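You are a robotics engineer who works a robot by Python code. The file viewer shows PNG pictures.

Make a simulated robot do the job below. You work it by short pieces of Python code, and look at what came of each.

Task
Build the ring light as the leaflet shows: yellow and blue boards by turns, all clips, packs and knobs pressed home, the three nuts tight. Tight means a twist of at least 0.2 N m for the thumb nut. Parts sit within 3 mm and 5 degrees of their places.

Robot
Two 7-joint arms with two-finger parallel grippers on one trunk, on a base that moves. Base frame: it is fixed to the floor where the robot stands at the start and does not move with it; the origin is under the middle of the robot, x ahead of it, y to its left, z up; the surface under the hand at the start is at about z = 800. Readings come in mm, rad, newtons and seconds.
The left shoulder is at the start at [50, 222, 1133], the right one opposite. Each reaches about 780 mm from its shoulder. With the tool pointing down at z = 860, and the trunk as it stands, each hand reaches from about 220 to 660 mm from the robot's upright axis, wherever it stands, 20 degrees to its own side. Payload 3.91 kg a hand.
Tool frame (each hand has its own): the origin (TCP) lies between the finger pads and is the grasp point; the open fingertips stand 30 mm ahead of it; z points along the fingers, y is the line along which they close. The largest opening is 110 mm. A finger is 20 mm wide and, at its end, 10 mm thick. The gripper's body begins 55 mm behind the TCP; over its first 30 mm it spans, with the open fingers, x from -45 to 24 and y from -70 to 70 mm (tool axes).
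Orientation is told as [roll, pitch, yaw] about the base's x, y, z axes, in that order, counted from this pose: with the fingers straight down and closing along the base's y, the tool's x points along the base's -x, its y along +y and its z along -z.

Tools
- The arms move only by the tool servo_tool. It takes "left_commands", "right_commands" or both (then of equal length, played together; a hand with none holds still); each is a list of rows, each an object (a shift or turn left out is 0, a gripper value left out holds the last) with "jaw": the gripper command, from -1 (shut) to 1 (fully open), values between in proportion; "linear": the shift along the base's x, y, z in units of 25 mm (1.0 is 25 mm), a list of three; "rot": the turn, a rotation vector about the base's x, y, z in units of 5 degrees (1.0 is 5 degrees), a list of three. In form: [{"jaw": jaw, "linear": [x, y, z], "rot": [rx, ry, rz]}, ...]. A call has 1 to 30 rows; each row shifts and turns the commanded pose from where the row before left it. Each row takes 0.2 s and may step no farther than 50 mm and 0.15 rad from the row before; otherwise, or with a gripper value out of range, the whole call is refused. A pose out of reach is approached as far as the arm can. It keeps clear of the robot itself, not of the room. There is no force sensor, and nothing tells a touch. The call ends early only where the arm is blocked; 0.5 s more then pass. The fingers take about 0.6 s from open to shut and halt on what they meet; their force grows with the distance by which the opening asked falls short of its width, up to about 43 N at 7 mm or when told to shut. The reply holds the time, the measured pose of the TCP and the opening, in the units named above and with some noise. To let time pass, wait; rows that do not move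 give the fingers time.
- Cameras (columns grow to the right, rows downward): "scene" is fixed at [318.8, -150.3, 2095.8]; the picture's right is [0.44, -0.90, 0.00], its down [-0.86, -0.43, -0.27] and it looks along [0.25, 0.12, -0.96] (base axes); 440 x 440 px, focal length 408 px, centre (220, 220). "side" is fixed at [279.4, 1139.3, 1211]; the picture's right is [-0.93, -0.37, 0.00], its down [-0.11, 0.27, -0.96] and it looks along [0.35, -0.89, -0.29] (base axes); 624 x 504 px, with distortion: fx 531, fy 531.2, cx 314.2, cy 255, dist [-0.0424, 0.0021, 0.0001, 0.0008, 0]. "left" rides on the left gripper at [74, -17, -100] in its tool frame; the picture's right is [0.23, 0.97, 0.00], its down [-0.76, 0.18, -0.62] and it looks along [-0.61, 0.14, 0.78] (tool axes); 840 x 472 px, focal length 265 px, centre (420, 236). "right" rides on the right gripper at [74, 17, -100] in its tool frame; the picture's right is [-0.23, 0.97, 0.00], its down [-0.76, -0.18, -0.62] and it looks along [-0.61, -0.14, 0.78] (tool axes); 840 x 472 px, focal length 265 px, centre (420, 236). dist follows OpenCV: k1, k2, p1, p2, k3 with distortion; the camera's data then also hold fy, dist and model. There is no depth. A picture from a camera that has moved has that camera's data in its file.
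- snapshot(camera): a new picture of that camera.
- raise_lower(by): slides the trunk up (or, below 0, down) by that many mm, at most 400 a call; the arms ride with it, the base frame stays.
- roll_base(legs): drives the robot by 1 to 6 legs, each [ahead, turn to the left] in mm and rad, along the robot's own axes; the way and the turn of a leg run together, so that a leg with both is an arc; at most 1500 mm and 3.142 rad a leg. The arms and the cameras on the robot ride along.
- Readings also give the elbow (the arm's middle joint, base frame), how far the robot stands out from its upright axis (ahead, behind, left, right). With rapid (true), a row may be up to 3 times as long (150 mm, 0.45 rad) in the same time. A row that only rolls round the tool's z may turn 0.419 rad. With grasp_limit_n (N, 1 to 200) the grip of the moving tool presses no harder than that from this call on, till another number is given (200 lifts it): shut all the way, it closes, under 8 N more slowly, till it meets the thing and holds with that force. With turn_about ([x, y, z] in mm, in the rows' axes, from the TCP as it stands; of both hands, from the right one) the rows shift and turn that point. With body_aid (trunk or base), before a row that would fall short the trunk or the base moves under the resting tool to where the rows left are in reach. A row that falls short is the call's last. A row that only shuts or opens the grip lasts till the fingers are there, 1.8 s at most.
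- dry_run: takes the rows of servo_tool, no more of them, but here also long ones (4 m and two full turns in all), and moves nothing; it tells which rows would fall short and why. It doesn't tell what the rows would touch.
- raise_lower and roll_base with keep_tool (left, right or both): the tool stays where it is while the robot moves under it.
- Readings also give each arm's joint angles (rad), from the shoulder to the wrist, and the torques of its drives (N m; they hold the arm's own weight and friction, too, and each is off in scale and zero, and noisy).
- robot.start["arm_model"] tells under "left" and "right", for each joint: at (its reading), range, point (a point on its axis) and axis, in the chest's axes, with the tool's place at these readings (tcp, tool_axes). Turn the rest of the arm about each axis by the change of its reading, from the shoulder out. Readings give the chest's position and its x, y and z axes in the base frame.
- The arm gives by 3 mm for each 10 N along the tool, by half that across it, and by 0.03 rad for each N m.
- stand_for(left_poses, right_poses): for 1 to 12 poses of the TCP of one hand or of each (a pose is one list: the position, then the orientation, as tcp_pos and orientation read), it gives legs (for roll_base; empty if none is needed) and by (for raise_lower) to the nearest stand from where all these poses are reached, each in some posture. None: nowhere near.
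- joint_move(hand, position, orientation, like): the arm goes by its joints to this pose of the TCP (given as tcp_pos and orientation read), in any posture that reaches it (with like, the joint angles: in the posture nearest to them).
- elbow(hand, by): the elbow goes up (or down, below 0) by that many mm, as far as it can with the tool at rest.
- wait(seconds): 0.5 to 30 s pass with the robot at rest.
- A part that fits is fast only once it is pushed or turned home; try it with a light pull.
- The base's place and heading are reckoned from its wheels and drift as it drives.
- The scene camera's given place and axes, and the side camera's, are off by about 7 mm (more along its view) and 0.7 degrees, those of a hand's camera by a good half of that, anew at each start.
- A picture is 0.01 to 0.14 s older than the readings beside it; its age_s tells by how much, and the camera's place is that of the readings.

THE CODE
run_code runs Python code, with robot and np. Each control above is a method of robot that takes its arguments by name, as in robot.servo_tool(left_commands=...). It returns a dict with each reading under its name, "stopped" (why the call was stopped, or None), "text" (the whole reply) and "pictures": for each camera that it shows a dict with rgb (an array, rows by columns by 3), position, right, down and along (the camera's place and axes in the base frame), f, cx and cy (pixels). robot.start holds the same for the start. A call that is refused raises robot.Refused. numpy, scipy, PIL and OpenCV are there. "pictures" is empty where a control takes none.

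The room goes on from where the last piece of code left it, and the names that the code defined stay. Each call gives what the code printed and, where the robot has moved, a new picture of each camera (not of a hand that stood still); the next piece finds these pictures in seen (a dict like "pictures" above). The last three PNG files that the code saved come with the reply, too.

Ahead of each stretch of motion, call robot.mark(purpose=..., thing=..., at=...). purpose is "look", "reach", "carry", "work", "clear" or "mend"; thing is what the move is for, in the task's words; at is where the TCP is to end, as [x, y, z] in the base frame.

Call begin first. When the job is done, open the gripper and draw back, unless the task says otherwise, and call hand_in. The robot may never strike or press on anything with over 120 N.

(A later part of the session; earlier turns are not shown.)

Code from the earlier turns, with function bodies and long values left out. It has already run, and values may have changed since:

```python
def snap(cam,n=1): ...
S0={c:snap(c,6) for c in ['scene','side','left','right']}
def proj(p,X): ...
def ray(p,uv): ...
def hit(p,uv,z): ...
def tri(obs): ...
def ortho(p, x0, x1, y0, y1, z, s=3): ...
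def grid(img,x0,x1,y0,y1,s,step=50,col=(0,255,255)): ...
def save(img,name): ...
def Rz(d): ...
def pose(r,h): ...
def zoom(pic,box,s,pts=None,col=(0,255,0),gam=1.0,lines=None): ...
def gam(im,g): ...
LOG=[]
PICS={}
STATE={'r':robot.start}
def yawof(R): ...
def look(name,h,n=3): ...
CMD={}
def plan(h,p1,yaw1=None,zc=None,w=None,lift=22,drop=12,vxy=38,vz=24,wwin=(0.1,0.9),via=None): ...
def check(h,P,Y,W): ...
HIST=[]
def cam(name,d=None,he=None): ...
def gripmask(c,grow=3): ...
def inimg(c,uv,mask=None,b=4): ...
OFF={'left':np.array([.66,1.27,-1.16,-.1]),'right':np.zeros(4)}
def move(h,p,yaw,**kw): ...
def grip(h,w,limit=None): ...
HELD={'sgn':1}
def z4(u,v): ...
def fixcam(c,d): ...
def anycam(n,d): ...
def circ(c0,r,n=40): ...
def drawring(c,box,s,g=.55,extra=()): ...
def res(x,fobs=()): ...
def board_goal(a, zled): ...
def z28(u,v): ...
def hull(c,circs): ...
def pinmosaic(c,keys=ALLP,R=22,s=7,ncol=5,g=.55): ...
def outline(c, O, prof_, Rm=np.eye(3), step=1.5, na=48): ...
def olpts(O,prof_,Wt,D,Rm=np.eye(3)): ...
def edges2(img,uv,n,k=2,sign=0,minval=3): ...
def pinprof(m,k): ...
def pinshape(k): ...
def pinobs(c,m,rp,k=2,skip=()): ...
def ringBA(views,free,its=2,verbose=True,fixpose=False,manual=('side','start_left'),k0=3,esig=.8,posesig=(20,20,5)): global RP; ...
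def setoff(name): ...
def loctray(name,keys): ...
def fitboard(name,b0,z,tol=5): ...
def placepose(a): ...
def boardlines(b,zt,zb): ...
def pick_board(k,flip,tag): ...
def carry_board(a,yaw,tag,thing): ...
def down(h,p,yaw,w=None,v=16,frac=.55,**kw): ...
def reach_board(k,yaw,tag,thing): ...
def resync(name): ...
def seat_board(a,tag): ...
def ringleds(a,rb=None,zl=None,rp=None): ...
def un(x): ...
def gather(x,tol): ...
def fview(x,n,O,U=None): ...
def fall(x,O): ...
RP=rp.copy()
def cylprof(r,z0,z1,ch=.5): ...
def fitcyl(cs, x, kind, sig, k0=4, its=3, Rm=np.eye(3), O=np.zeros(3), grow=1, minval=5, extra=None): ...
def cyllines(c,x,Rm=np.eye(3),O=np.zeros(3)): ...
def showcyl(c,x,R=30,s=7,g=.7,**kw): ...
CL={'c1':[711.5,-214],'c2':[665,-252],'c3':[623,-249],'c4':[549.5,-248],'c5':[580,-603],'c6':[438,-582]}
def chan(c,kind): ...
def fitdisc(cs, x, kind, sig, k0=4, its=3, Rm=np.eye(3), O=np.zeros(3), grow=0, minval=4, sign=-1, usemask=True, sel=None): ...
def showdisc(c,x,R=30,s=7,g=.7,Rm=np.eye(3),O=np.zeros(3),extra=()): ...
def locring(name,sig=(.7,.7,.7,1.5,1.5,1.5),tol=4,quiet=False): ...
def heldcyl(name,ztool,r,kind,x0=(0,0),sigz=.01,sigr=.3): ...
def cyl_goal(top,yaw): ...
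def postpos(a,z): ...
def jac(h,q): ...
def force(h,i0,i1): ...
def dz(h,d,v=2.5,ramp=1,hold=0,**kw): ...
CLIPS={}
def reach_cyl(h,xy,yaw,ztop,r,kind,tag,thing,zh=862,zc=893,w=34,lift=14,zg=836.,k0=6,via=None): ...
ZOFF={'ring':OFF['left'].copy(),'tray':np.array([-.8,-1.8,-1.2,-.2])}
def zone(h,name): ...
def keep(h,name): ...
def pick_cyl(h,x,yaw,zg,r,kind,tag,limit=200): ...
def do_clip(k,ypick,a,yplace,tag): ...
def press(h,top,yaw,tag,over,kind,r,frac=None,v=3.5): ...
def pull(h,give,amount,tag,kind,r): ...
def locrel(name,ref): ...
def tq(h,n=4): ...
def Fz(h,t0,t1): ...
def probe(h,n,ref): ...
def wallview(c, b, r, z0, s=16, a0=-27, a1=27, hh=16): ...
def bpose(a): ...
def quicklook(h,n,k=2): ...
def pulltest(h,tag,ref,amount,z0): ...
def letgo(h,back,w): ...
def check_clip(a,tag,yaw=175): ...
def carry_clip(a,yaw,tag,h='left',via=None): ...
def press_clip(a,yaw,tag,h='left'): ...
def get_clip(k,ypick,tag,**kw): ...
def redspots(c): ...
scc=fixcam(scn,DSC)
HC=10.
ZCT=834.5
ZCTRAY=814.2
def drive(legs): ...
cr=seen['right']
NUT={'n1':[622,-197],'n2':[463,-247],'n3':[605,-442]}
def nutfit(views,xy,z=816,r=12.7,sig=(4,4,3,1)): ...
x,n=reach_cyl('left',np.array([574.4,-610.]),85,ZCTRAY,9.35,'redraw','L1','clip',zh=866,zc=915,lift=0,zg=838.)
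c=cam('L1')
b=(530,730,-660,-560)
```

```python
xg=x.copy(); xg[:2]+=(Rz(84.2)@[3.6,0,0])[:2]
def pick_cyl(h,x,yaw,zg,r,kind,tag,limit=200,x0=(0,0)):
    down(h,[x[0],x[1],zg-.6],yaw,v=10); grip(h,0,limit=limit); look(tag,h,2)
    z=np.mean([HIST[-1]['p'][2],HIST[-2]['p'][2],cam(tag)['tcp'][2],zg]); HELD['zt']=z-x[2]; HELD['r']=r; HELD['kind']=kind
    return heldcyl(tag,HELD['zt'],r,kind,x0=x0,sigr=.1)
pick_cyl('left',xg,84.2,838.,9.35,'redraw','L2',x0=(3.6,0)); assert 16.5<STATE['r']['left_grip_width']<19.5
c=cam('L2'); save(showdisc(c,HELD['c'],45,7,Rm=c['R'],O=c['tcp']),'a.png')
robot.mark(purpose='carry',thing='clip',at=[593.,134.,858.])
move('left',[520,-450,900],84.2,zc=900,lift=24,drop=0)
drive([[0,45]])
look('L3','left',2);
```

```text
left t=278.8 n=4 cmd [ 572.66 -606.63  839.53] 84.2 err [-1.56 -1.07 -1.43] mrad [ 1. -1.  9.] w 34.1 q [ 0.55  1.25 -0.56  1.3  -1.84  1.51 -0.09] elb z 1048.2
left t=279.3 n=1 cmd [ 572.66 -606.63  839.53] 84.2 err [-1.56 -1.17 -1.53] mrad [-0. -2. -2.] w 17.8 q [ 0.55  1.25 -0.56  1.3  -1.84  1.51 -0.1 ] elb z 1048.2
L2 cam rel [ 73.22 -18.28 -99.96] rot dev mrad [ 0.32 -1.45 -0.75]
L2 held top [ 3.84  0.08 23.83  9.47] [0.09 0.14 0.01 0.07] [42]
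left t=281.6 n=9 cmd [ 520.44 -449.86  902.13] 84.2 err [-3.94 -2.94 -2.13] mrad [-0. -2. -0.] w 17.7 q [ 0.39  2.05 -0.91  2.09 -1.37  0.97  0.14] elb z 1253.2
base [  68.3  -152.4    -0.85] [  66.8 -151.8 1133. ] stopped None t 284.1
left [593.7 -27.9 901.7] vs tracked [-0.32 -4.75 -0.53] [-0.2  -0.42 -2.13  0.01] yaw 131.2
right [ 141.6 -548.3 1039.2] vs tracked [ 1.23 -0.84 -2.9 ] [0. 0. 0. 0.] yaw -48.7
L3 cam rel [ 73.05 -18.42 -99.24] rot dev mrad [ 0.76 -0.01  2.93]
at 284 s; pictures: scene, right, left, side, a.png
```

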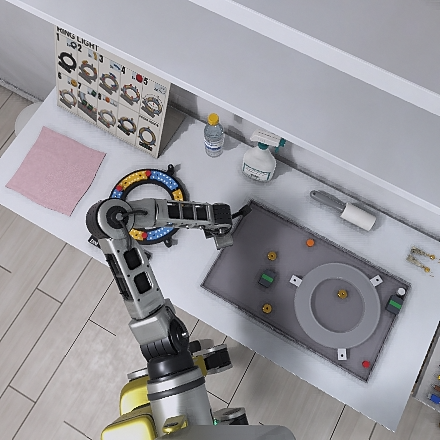

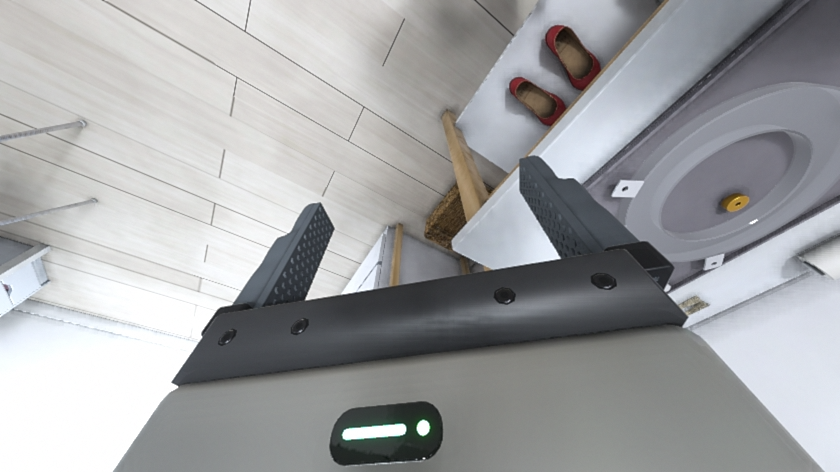

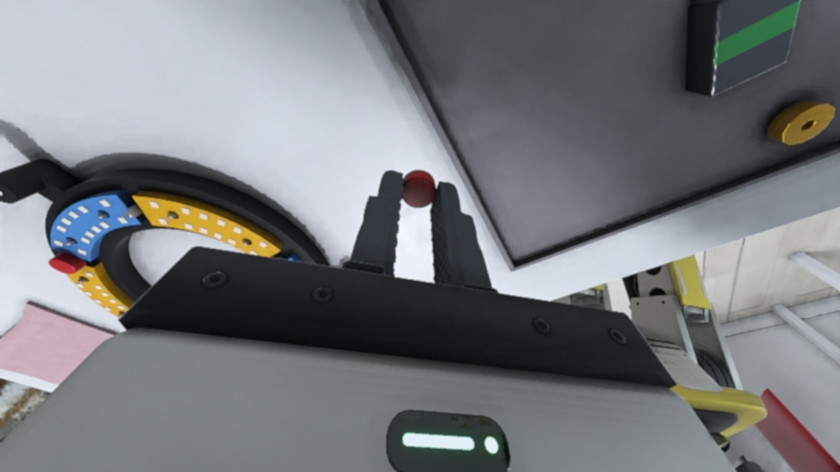

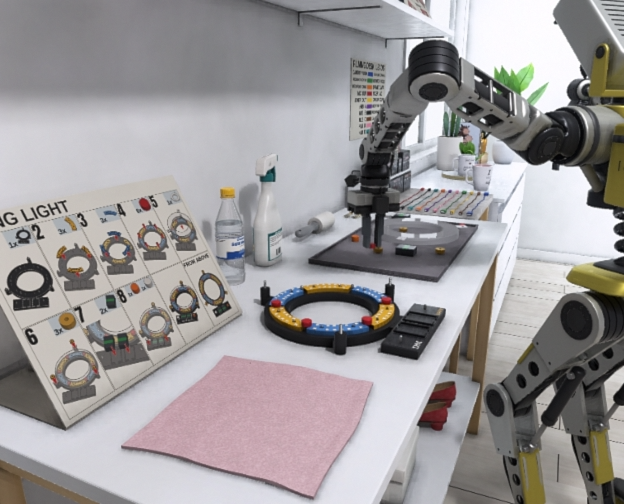

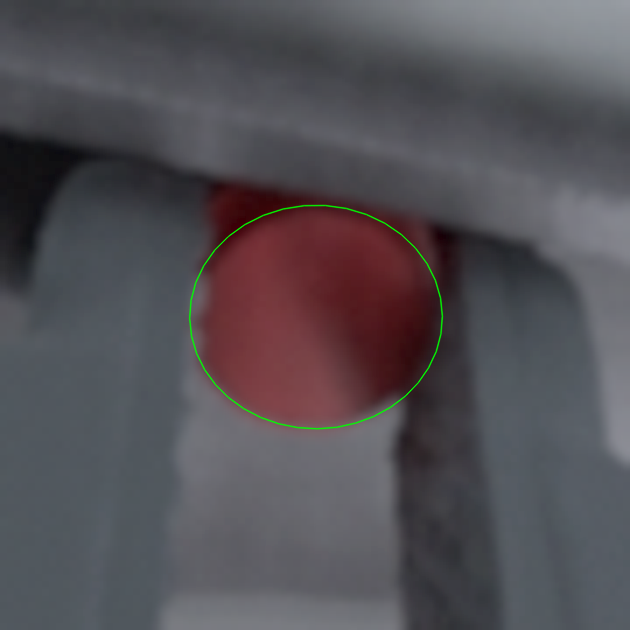

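```python
SIDE=fixcam(S0['side'],PICS['side']['d']); SCENE=dict(scc)
def shiftmap(R,t,skip=()):
    # map points X -> R X + t (planar), with all stored views
    global RP,SIDE,SCENE
    a=np.degrees(np.arctan2(R[1,0],R[0,0])); f=lambda p: (R@np.r_[p[:2],0]+t)[:2]
    RP=np.r_[f(RP),RP[2]+a]
    for D in (CL,NUT,OTHER):
        for k in D: D[k]=list(f(np.array(D[k],float)))+([D[k][2]+a] if len(D[k])>2 else [])
    for n,p in PICS.items():
        if n in skip or 'hand' not in p: continue
        c=cam(n); p['te']=(R@c['tcp']+t,R@c['R']); p['d']=np.zeros(6)
    for c in (SIDE,SCENE):
        c['position']=R@c['position']+t
        for k in ('right','down','along'): c[k]=R@c[k]
OTHER={}
def reloc(name,tol=9,sig=(8,8,.7,1.5,1.5,15)):
    c=locring(name,sig=sig,tol=tol); p0,R0_=PICS[name]['te']
    a=(yawof(R0_)-yawof(c['R'])+180)%360-180; R=Rz(a); t=p0-R@c['tcp']; t[2]=0
    shiftmap(R,t,skip=(name,)); print('map turned %.2f, RP'%a,RP); return locring(name)
c=reloc('L3'); setoff('L3')
save(drawring(c,(0,120,360,340),4),'a.png')
```

```text
L3 leds 26 edge 12 pins 0 d [ 0.72 -0.28 -0.38 -1.36  0.43 -0.29] sd [0.25 0.37 0.41] tcp [594.63 -27.47 901.01] vs cmd [ 0.61 -4.31 -1.21]
map turned 0.02, RP [601.56 239.93  -5.21]
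L3 leds 26 edge 12 pins 0 d [ 0.   -0.   -0.38 -1.36  0.43  0.  ] sd [0.21 0.31 0.39] tcp [593.91 -27.19 901.01] vs cmd [-0.11 -4.04 -1.21]
at 284 s; pictures: a.png
```

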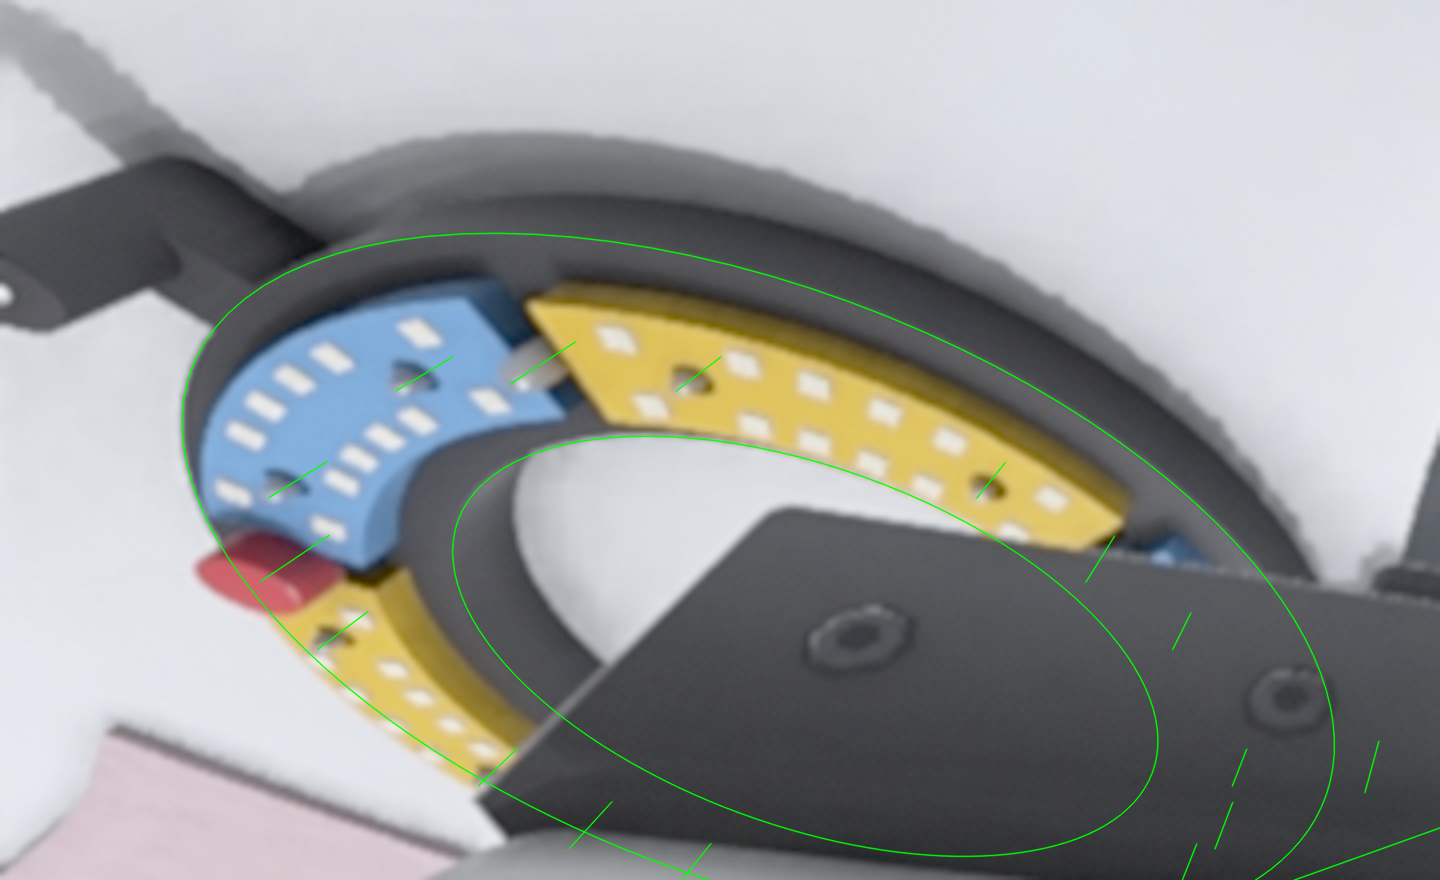

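```python
def carry_clip(a,yaw,tag,h='left',via=None,zc=893,lift=14):
    p=cyl_goal(postpos(a,837+HC),yaw); robot.mark(purpose='carry',thing='clip',at=[float(p[0]),float(p[1]),858.])
    move(h,p,yaw,zc=zc,lift=lift,drop=12,via=via)
    look(tag,h,2); c=locring(tag); setoff(tag); heldcyl(tag,HELD['zt'],9.35,'redraw',x0=HELD['c'][:2],sigr=.1); d=cyl_goal(postpos(a,837+HC),yaw)-c['tcp']; print('to go',d)
    assert np.abs(d).max()<5
carry_clip(-30,131,'L4',zc=900,lift=0); keep('left','ring'); press_clip(-30,131,'La')
zone('left','ring'); ZOFF['tray']=np.array([-1.,-3,-1.8,0])
P_,Y_,W_=plan('left',[CL['c6'][0],CL['c6'][1],866],86,zc=893,lift=20,drop=0)
print(check('left',np.vstack([P_,P_[-1]-[0,0,27]]),np.r_[Y_,Y_[-1]],np.r_[W_,W_[-1]]))
```

```text
left t=286.5 n=10 cmd [685.82 185.8  872.04] 130.8 err [-0.32 -4.   -0.34] mrad [  2. -10.   5.] w 17.7 q [ 0.61  1.98 -1.41  1.37 -0.99  0.95 -0.78] elb z 1214.4
L4 cam rel [ 73.81 -17.95 -98.87] rot dev mrad [-0.76  0.02  0.38]
L4 leds 26 edge 40 pins 1 d [ 0.77 -0.59 -0.18 -0.27  0.36 -0.34] sd [0.08 0.1  0.11] tcp [686.5  181.51 871.07] vs cmd [ 0.68 -4.29 -0.97]
L4 held top [ 4.02  0.1  23.83  9.39] [0.13 0.18 0.01 0.09] [36]
to go [-0.9   0.4  -0.25]
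left t=288.4 n=8 cmd [684.92 186.2  852.29] 130.8 err [ 0.28 -6.1   4.91] mrad [ -6. -10.   3.] w 17.7 q [ 0.61  1.95 -1.44  1.35 -0.97  0.92 -0.79] elb z 1210.4
La3 cam rel [  72.95  -17.93 -100.53] rot dev mrad [ 2.51 -1.01  1.67]
La3 leds 22 edge 37 pins 1 d [ 0.78  0.34  0.72  0.49 -0.43 -0.09] sd [0.08 0.09 0.1 ] tcp [686.02 181.07 858.14] vs cmd [ 1.09 -5.13  5.85]
La3 held top [ 3.23  0.28 23.83  9.49] [0.1  0.13 0.01 0.07] [36]
top [688.19 178.35 834.35] wanted [688.16 178.81 834.5 ] give 6.8 F [  0.43   4.92 -13.2   -0.08   0.06  -0.06]
pull: rose 0.29, stretch 2.51
left t=295.0 n=2 cmd [684.92 186.2  859.4 ] 130.8 err [-0.32 -4.1  -1.5 ] mrad [-5. -6.  1.] w 29.0 q [ 0.61  1.96 -1.44  1.35 -0.97  0.93 -0.79] elb z 1211.6
every row is in reach
at 295 s; pictures: scene, left, side
```

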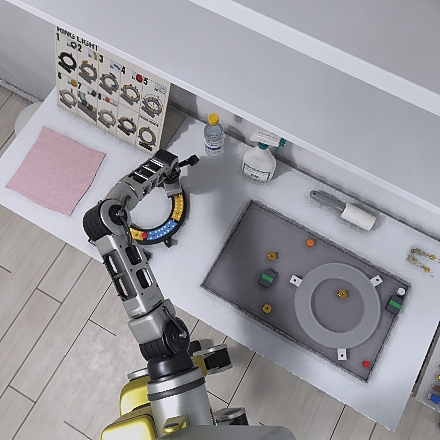

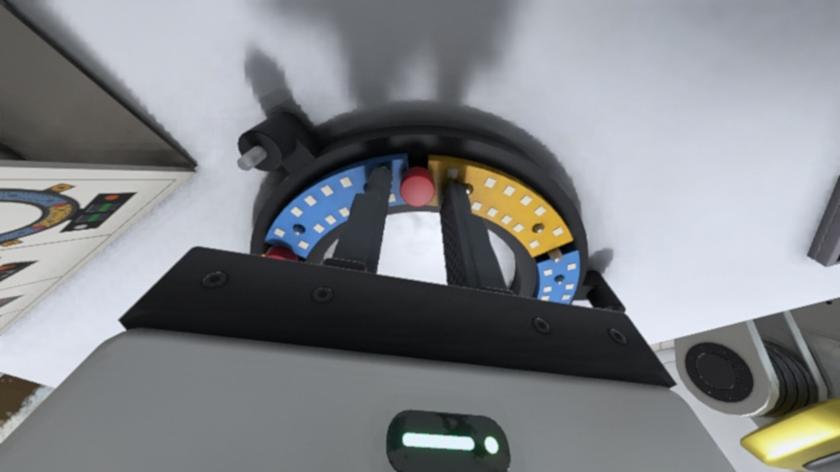

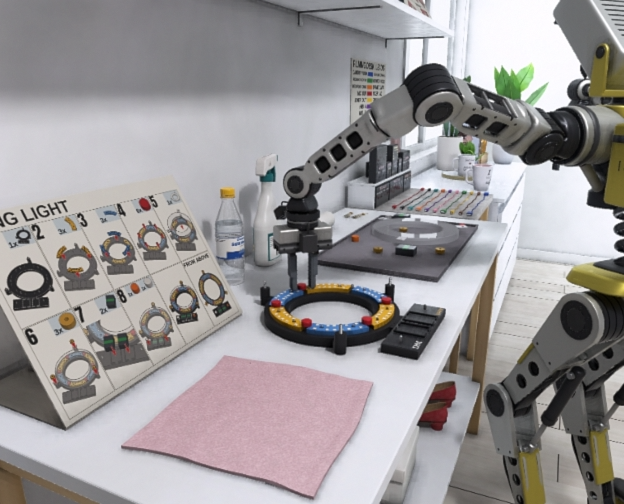

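```python
import inspect
s=snap('scene',4); save(zoom(s,(100,60,440,330),3.4,gam=.8),'a.png')
s2=snap('side',4); save(zoom(s2,(100,100,624,504),2.2,gam=.8),'b.png')
l=snap('left',2); save(gam(l['rgb'],.7),'c.png')
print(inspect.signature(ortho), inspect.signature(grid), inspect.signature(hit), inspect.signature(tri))
```

```text
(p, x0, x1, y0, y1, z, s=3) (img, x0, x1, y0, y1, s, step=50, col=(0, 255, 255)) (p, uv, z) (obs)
at 295 s; pictures: a.png, b.png, c.png
```

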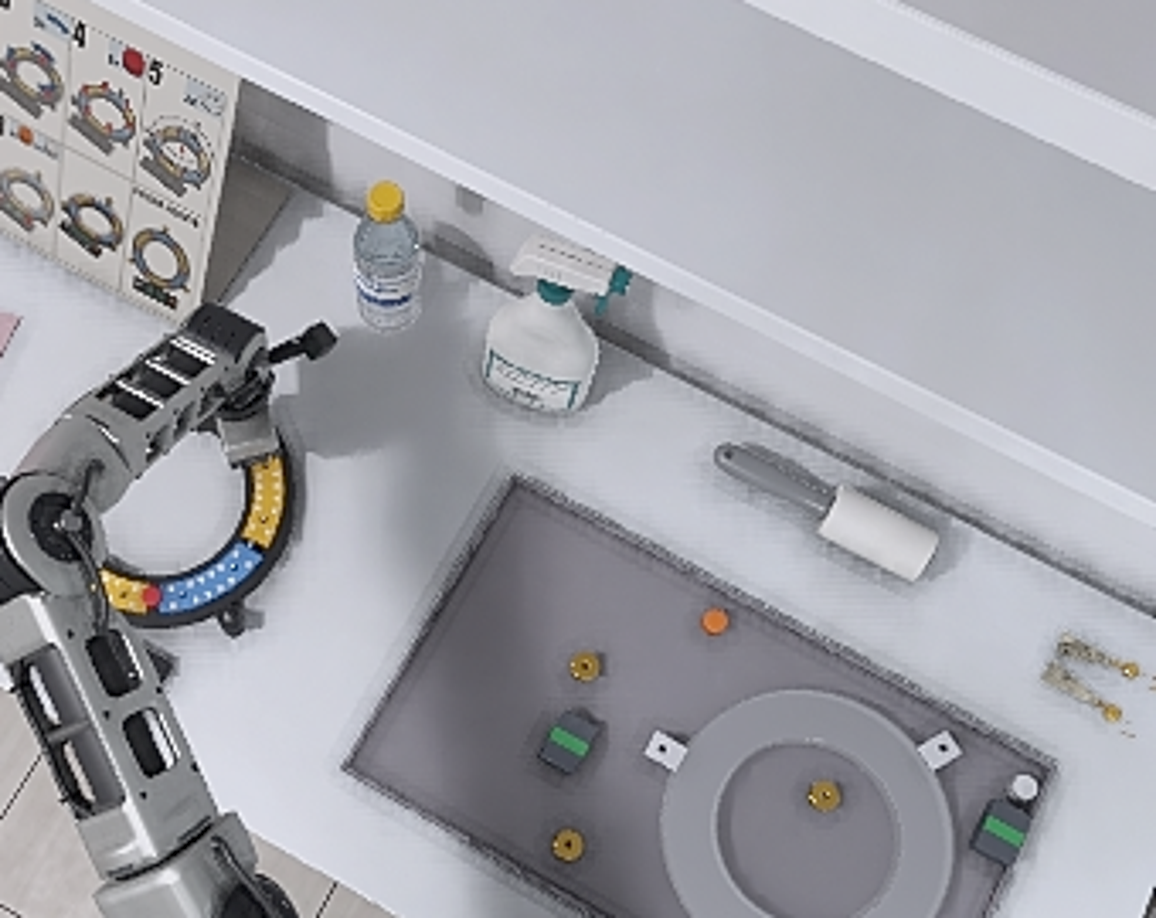

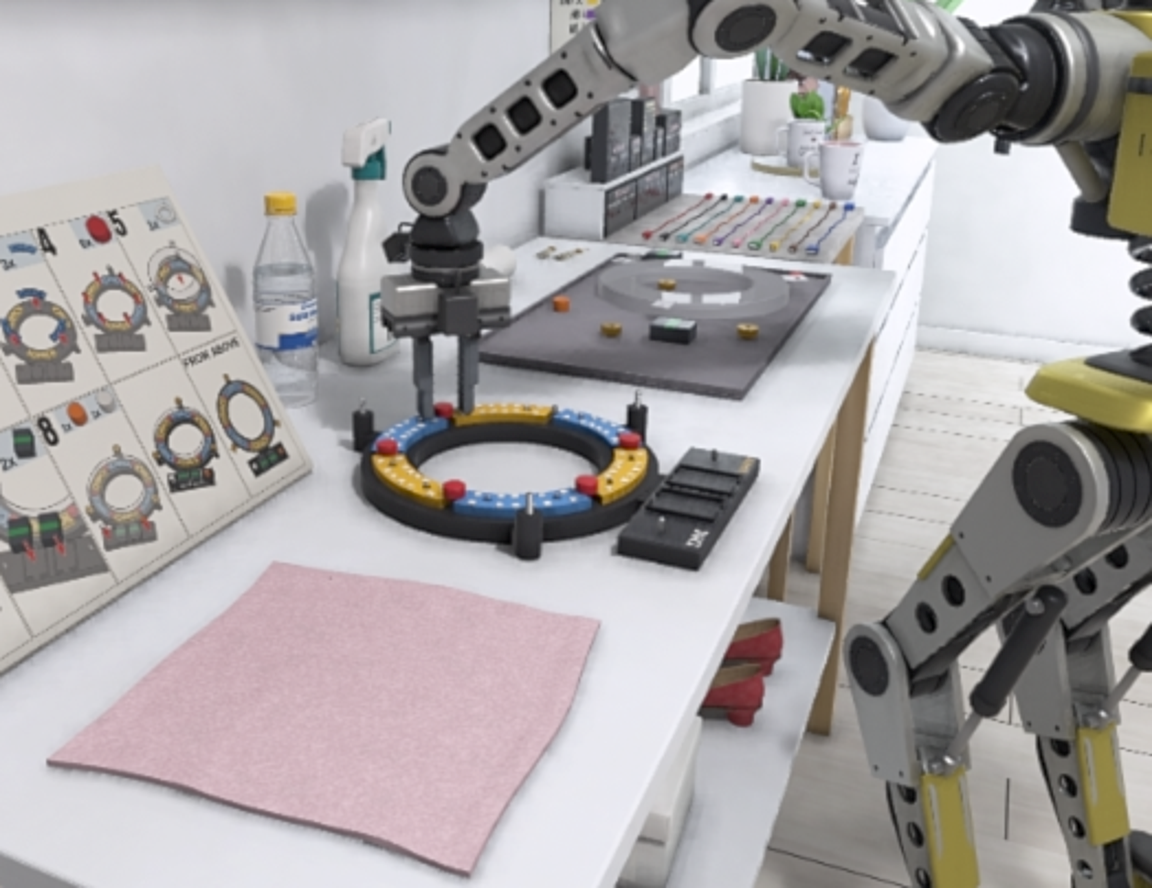

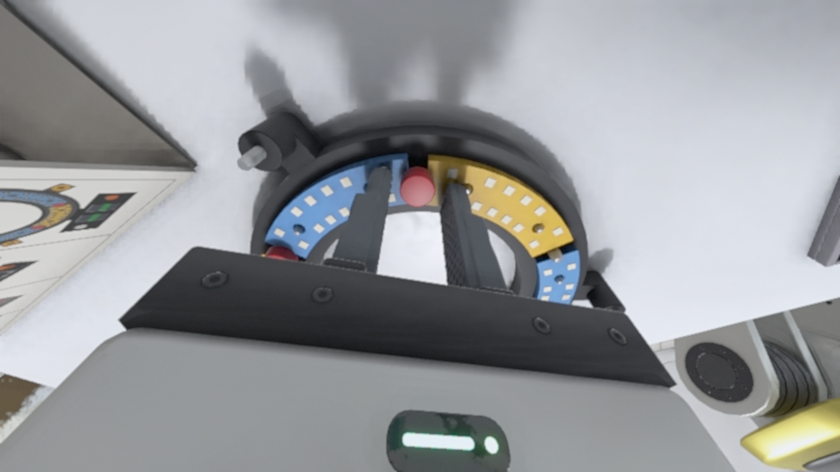

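```python
zone('left','tray'); x,n=reach_cyl('left',np.array(CL['c6']),86,814.2,9.3,'redraw','M0','clip',zh=864,lift=20,zg=837.8); keep('left','tray')
c=cam('M0'); save(gam(c['rgb'],.7),'a.png'); save(showdisc(c,x,R=70,s=6),'b.png')
```

```text
left t=300.7 n=26 cmd [ 440.51 -576.62  865.8 ] 86.0 err [ 0.69 -3.48 -0.6 ] mrad [-3. -9.  7.] w 33.8 q [ 1.31 -0.12 -1.22  0.62 -2.04  1.57 -0.09] elb z 1064.0
M0 cam rel [ 73.64 -18.44 -99.29] rot dev mrad [-1.08 -1.82 -1.38]
M0 found [ 439.28 -578.35  814.2     9.35] [72] shift [-0.23  1.27]
at 301 s; pictures: scene, left, side, a.png, b.png
```

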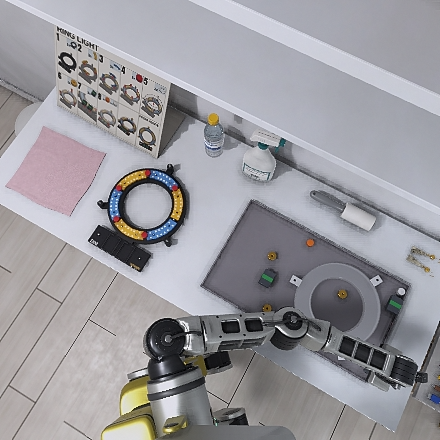

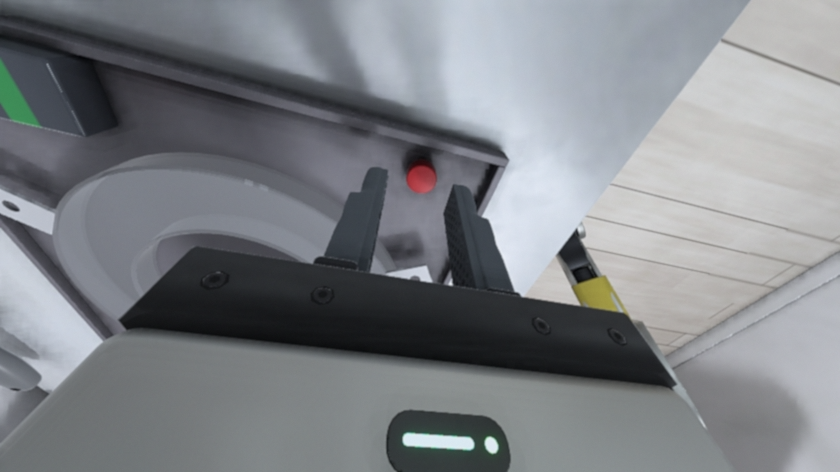

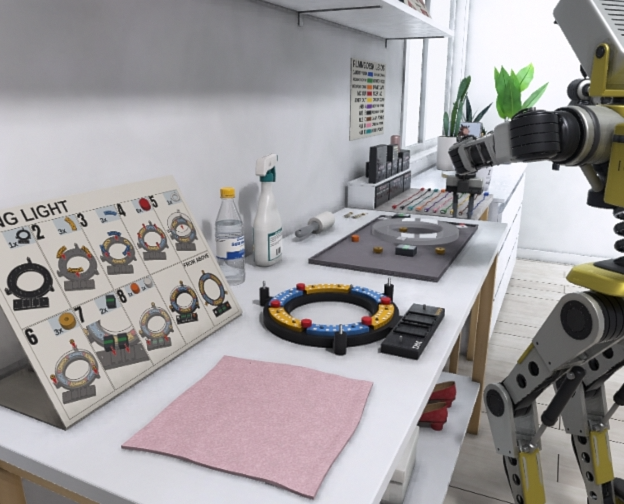

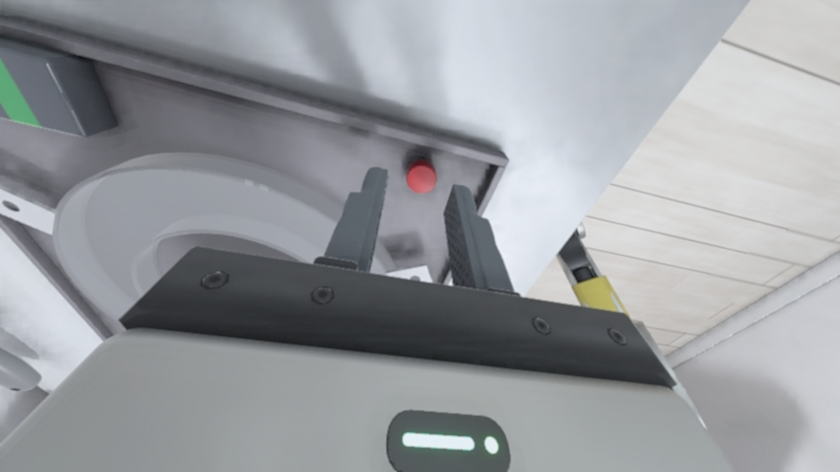

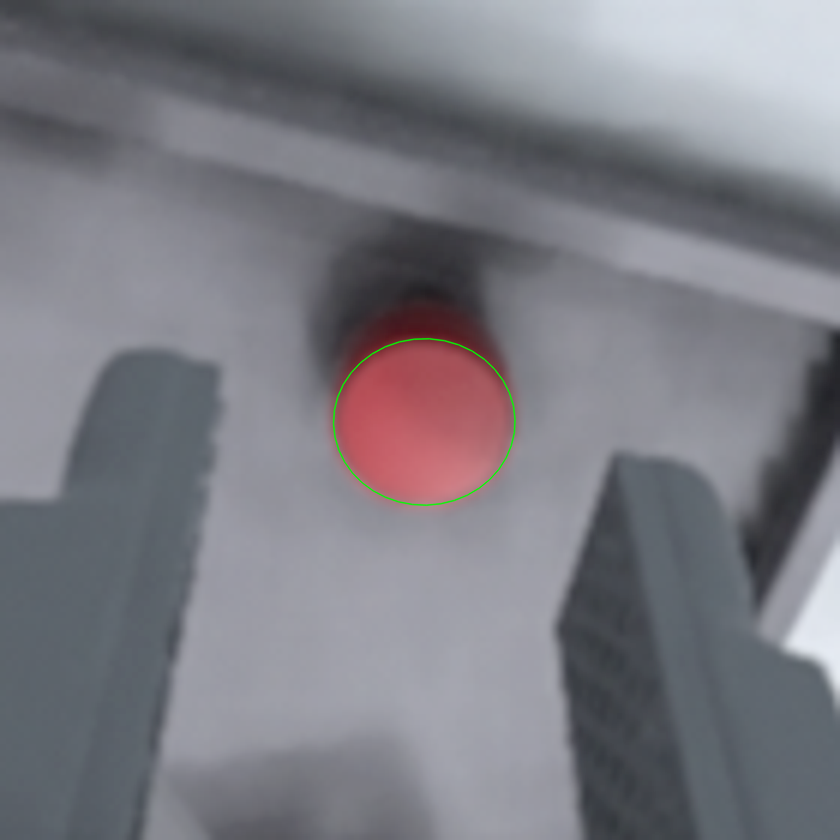

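```python
im=ortho(c,370,480,-630,-530,812,6); im=grid(np.ascontiguousarray(gam(im,.7)),370,480,-630,-530,6,step=10); save(im,'a.png')
print(OFF)
```

```text
{'left': array([ 1.23, -3.34, -0.85,  0.44]), 'right': array([0., 0., 0., 0.])}
at 301 s; pictures: a.png
```

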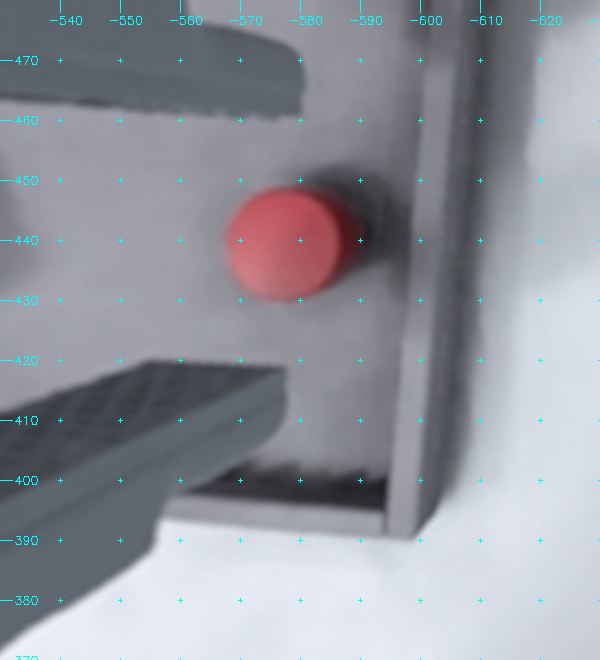

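```python
pick_cyl('left',x,86,837.8,9.35,'redraw','M1'); print(STATE['r']['left_grip_width']); assert 16.5<STATE['r']['left_grip_width']<19.5
zone('left','ring'); carry_clip(-90,86,'M2',lift=20); keep('left','ring')
c=cam('M2'); save(drawring(c,(250,80,600,330),3),'a.png')
```

```text
left t=301.7 n=4 cmd [ 438.05 -575.01  838.05] 85.6 err [ 0.25 -2.99 -0.95] mrad [-7. -0. 11.] w 33.8 q [ 1.26 -0.13 -1.23  0.6  -2.05  1.51 -0.1 ] elb z 1050.3
left t=302.3 n=1 cmd [ 438.05 -575.01  838.05] 85.6 err [-0.15 -3.19 -0.95] mrad [ -3. -10.   9.] w 17.6 q [ 1.26 -0.13 -1.24  0.6  -2.05  1.52 -0.1 ] elb z 1050.0
M1 cam rel [ 73.52 -16.26 -98.6 ] rot dev mrad [ 1.63 -0.56  2.1 ]
M1 held top [-0.34  0.36 22.93  9.43] [0.07 0.12 0.01 0.05] [39]
17.6
left t=307.8 n=25 cmd [591.59 138.29 870.9 ] 85.8 err [ 0.41 -5.29 -1.2 ] mrad [-2.  0.  4.] w 17.6 q [ 0.9   2.19 -1.59  1.88 -1.33  0.92 -1.19] elb z 1230.2
M2 cam rel [  72.84  -17.71 -101.35] rot dev mrad [ 1.72 -1.81 -0.39]
M2 leds 15 edge 38 pins 1 d [ 0.96 -1.06  0.37 -0.14  1.24 -2.18] sd [0.12 0.14 0.15] tcp [593.3  132.41 870.64] vs cmd [ 1.72 -5.88 -0.26]
M2 held top [ 0.34  0.38 22.93  9.44] [0.13 0.16 0.01 0.09] [25]
to go [-0.97  2.27 -0.7 ]
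at 308 s; pictures: scene, left, side, a.png
```

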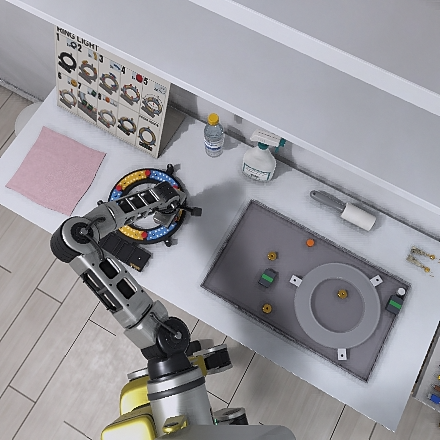

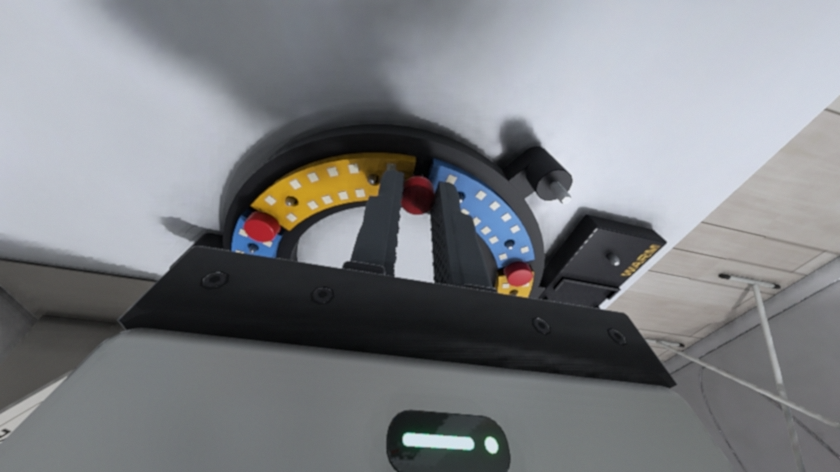

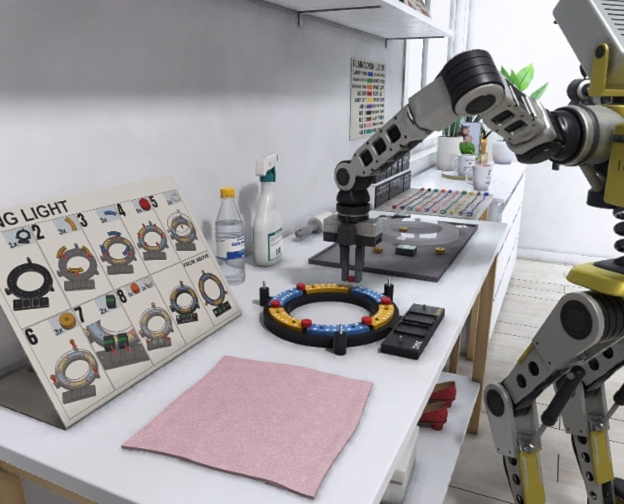

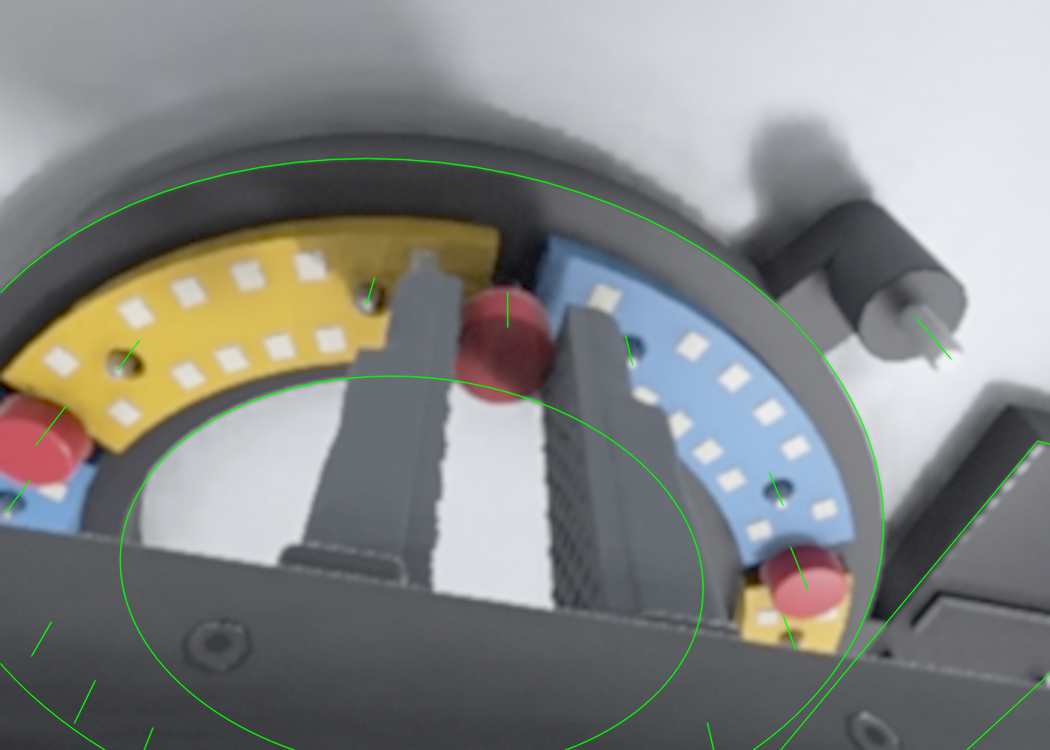

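```python
print(HC,ZCT,{k:(np.round(v[0],1),round(v[1],1),round(v[2],2)) for k,v in CLIPS.items()})
press_clip(-90,86,'M')
```

```text
10.0 834.5 {90: (array([611.5, 345.3, 832.9]), np.float64(7.3), 0.0), 150: (array([515.3, 299.5, 835.1]), np.float64(6.8), np.float64(-0.09)), -30: (array([688.2, 178.4, 834.3]), np.float64(6.8), np.float64(0.29))}
left t=309.5 n=8 cmd [590.62 140.56 850.7 ] 85.9 err [ 1.98 -3.96  5.7 ] mrad [ -3. -10.   4.] w 17.6 q [ 0.9   2.17 -1.64  1.86 -1.34  0.86 -1.2 ] elb z 1228.5
M3 cam rel [  73.81  -16.73 -100.49] rot dev mrad [0.27 2.19 1.04]
M3 leds 14 edge 40 pins 1 d [ 0.06 -2.4   0.06 -0.25  0.71 -2.46] sd [0.11 0.13 0.15] tcp [592.57 134.25 856.62] vs cmd [ 1.95 -6.31  5.92]
M3 held top [-0.56  0.31 22.93  9.4 ] [0.14 0.2  0.01 0.09] [24]
top [592.51 134.74 833.68] wanted [591.93 134.37 834.5 ] give 6.2 F [ -0.64   3.23 -20.34  -0.08   0.09  -0.02]
pull: rose 0.16, stretch 2.64
left t=316.2 n=2 cmd [590.62 140.56 857.19] 85.9 err [-0.52 -3.56 -0.39] mrad [-7. -9.  7.] w 29.9 q [ 0.9   2.18 -1.64  1.87 -1.34  0.86 -1.19] elb z 1227.1
at 316 s; pictures: scene, left, side
```

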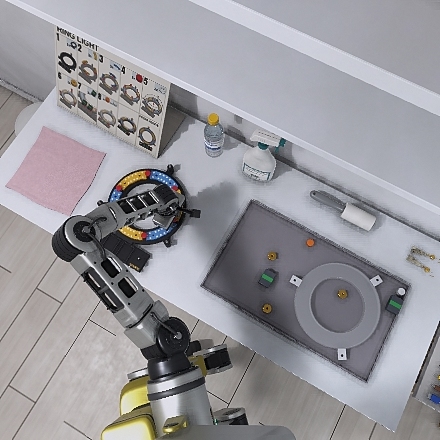

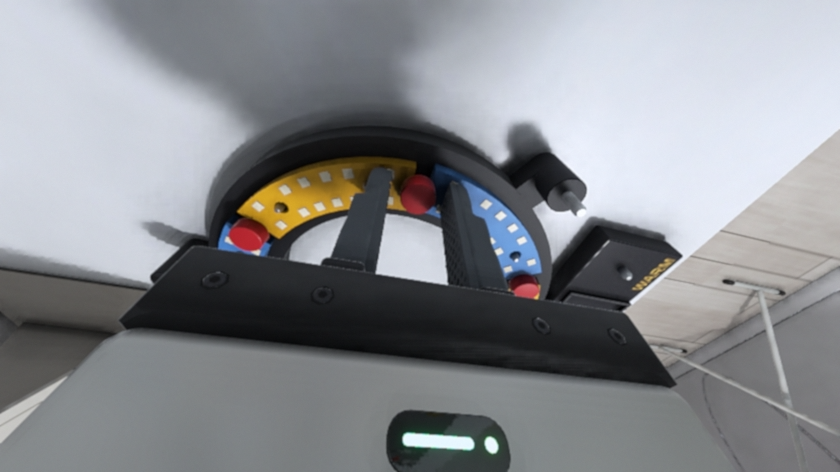

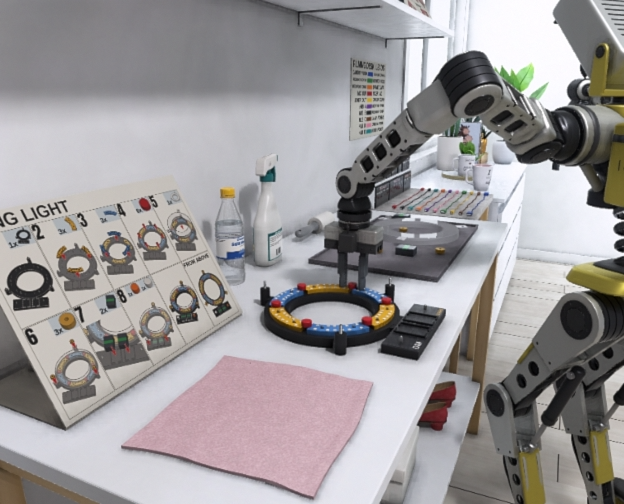

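```python
DC=np.array([569,-441,820.])
rows=[]
for k,p in PICS.items():
    if 'hand' not in p or 'tcp' not in p: continue
    try: c=cam(k)
    except Exception as e: continue
    X=circ(DC,130,60); fr=(X-c['position'])@c['along']>20
    m=gripmask(c,0); uv=proj(c,X); ok=fr&inimg(c,uv,m,2)
    if ok.sum()>10: rows.append((k,ok.sum(),np.round(c['tcp']),round(yawof(c['R'])),round(np.linalg.norm(c['position']-DC))))
for r in rows: print(r)
print(type(SCENE),type(SIDE))
```

```text
('start_left', np.int64(39), array([ 396.,   75., 1127.]), -1, 690)
('start_right', np.int64(28), array([ 347., -204., 1042.]), 0, 505)
('A0', np.int64(60), array([ 400., -328., 1127.]), -48, 491)
('A0r', np.int64(34), array([ 153., -482., 1042.]), -49, 556)
('A1', np.int64(30), array([ 491., -198.,  999.]), 20, 372)
('G2', np.int64(20), array([559., 336., 867.]), -155, 835)
('G3', np.int64(15), array([556., 337., 848.]), -155, 833)
('H0', np.int64(32), array([ 711., -214.,  862.]), 175, 349)
('H1', np.int64(29), array([ 712., -215.,  836.]), 175, 339)
('H2', np.int64(28), array([ 711., -213.,  836.]), 175, 340)
('I0', np.int64(32), array([ 667., -250.,  858.]), 175, 297)
('I1', np.int64(25), array([ 665., -252.,  838.]), 175, 285)
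('J0', np.int64(24), array([ 621., -248.,  862.]), 175, 276)
('J1', np.int64(21), array([ 625., -249.,  837.]), 175, 265)
('L0', np.int64(32), array([ 517., -486.,  915.]), 85, 231)
('M0', np.int64(27), array([ 442., -580.,  865.]), 86, 281)
('M1', np.int64(21), array([ 438., -578.,  837.]), 86, 268)
<class 'dict'> <class 'dict'>
at 316 s; pictures: none, as the robot has not moved
```

```python
save(np.vstack([zoom(cam(k),(0,0,840,330),1.6,gam=.8) for k in ('A0','L0')]),'a.png')
save(np.vstack([zoom(cam(k),(0,0,840,330),1.6,gam=.8) for k in ('H1','J0')]),'b.png')
s2=snap('side',8); PICS_side2=s2; save(np.vstack([zoom(s2,(340,200,500,280),8,gam=1.),zoom(s2,(140,175,220,255),8,gam=1.).repeat(2,1)]),'c.png')
```

```text
at 316 s; pictures: a.png, b.png, c.png
```

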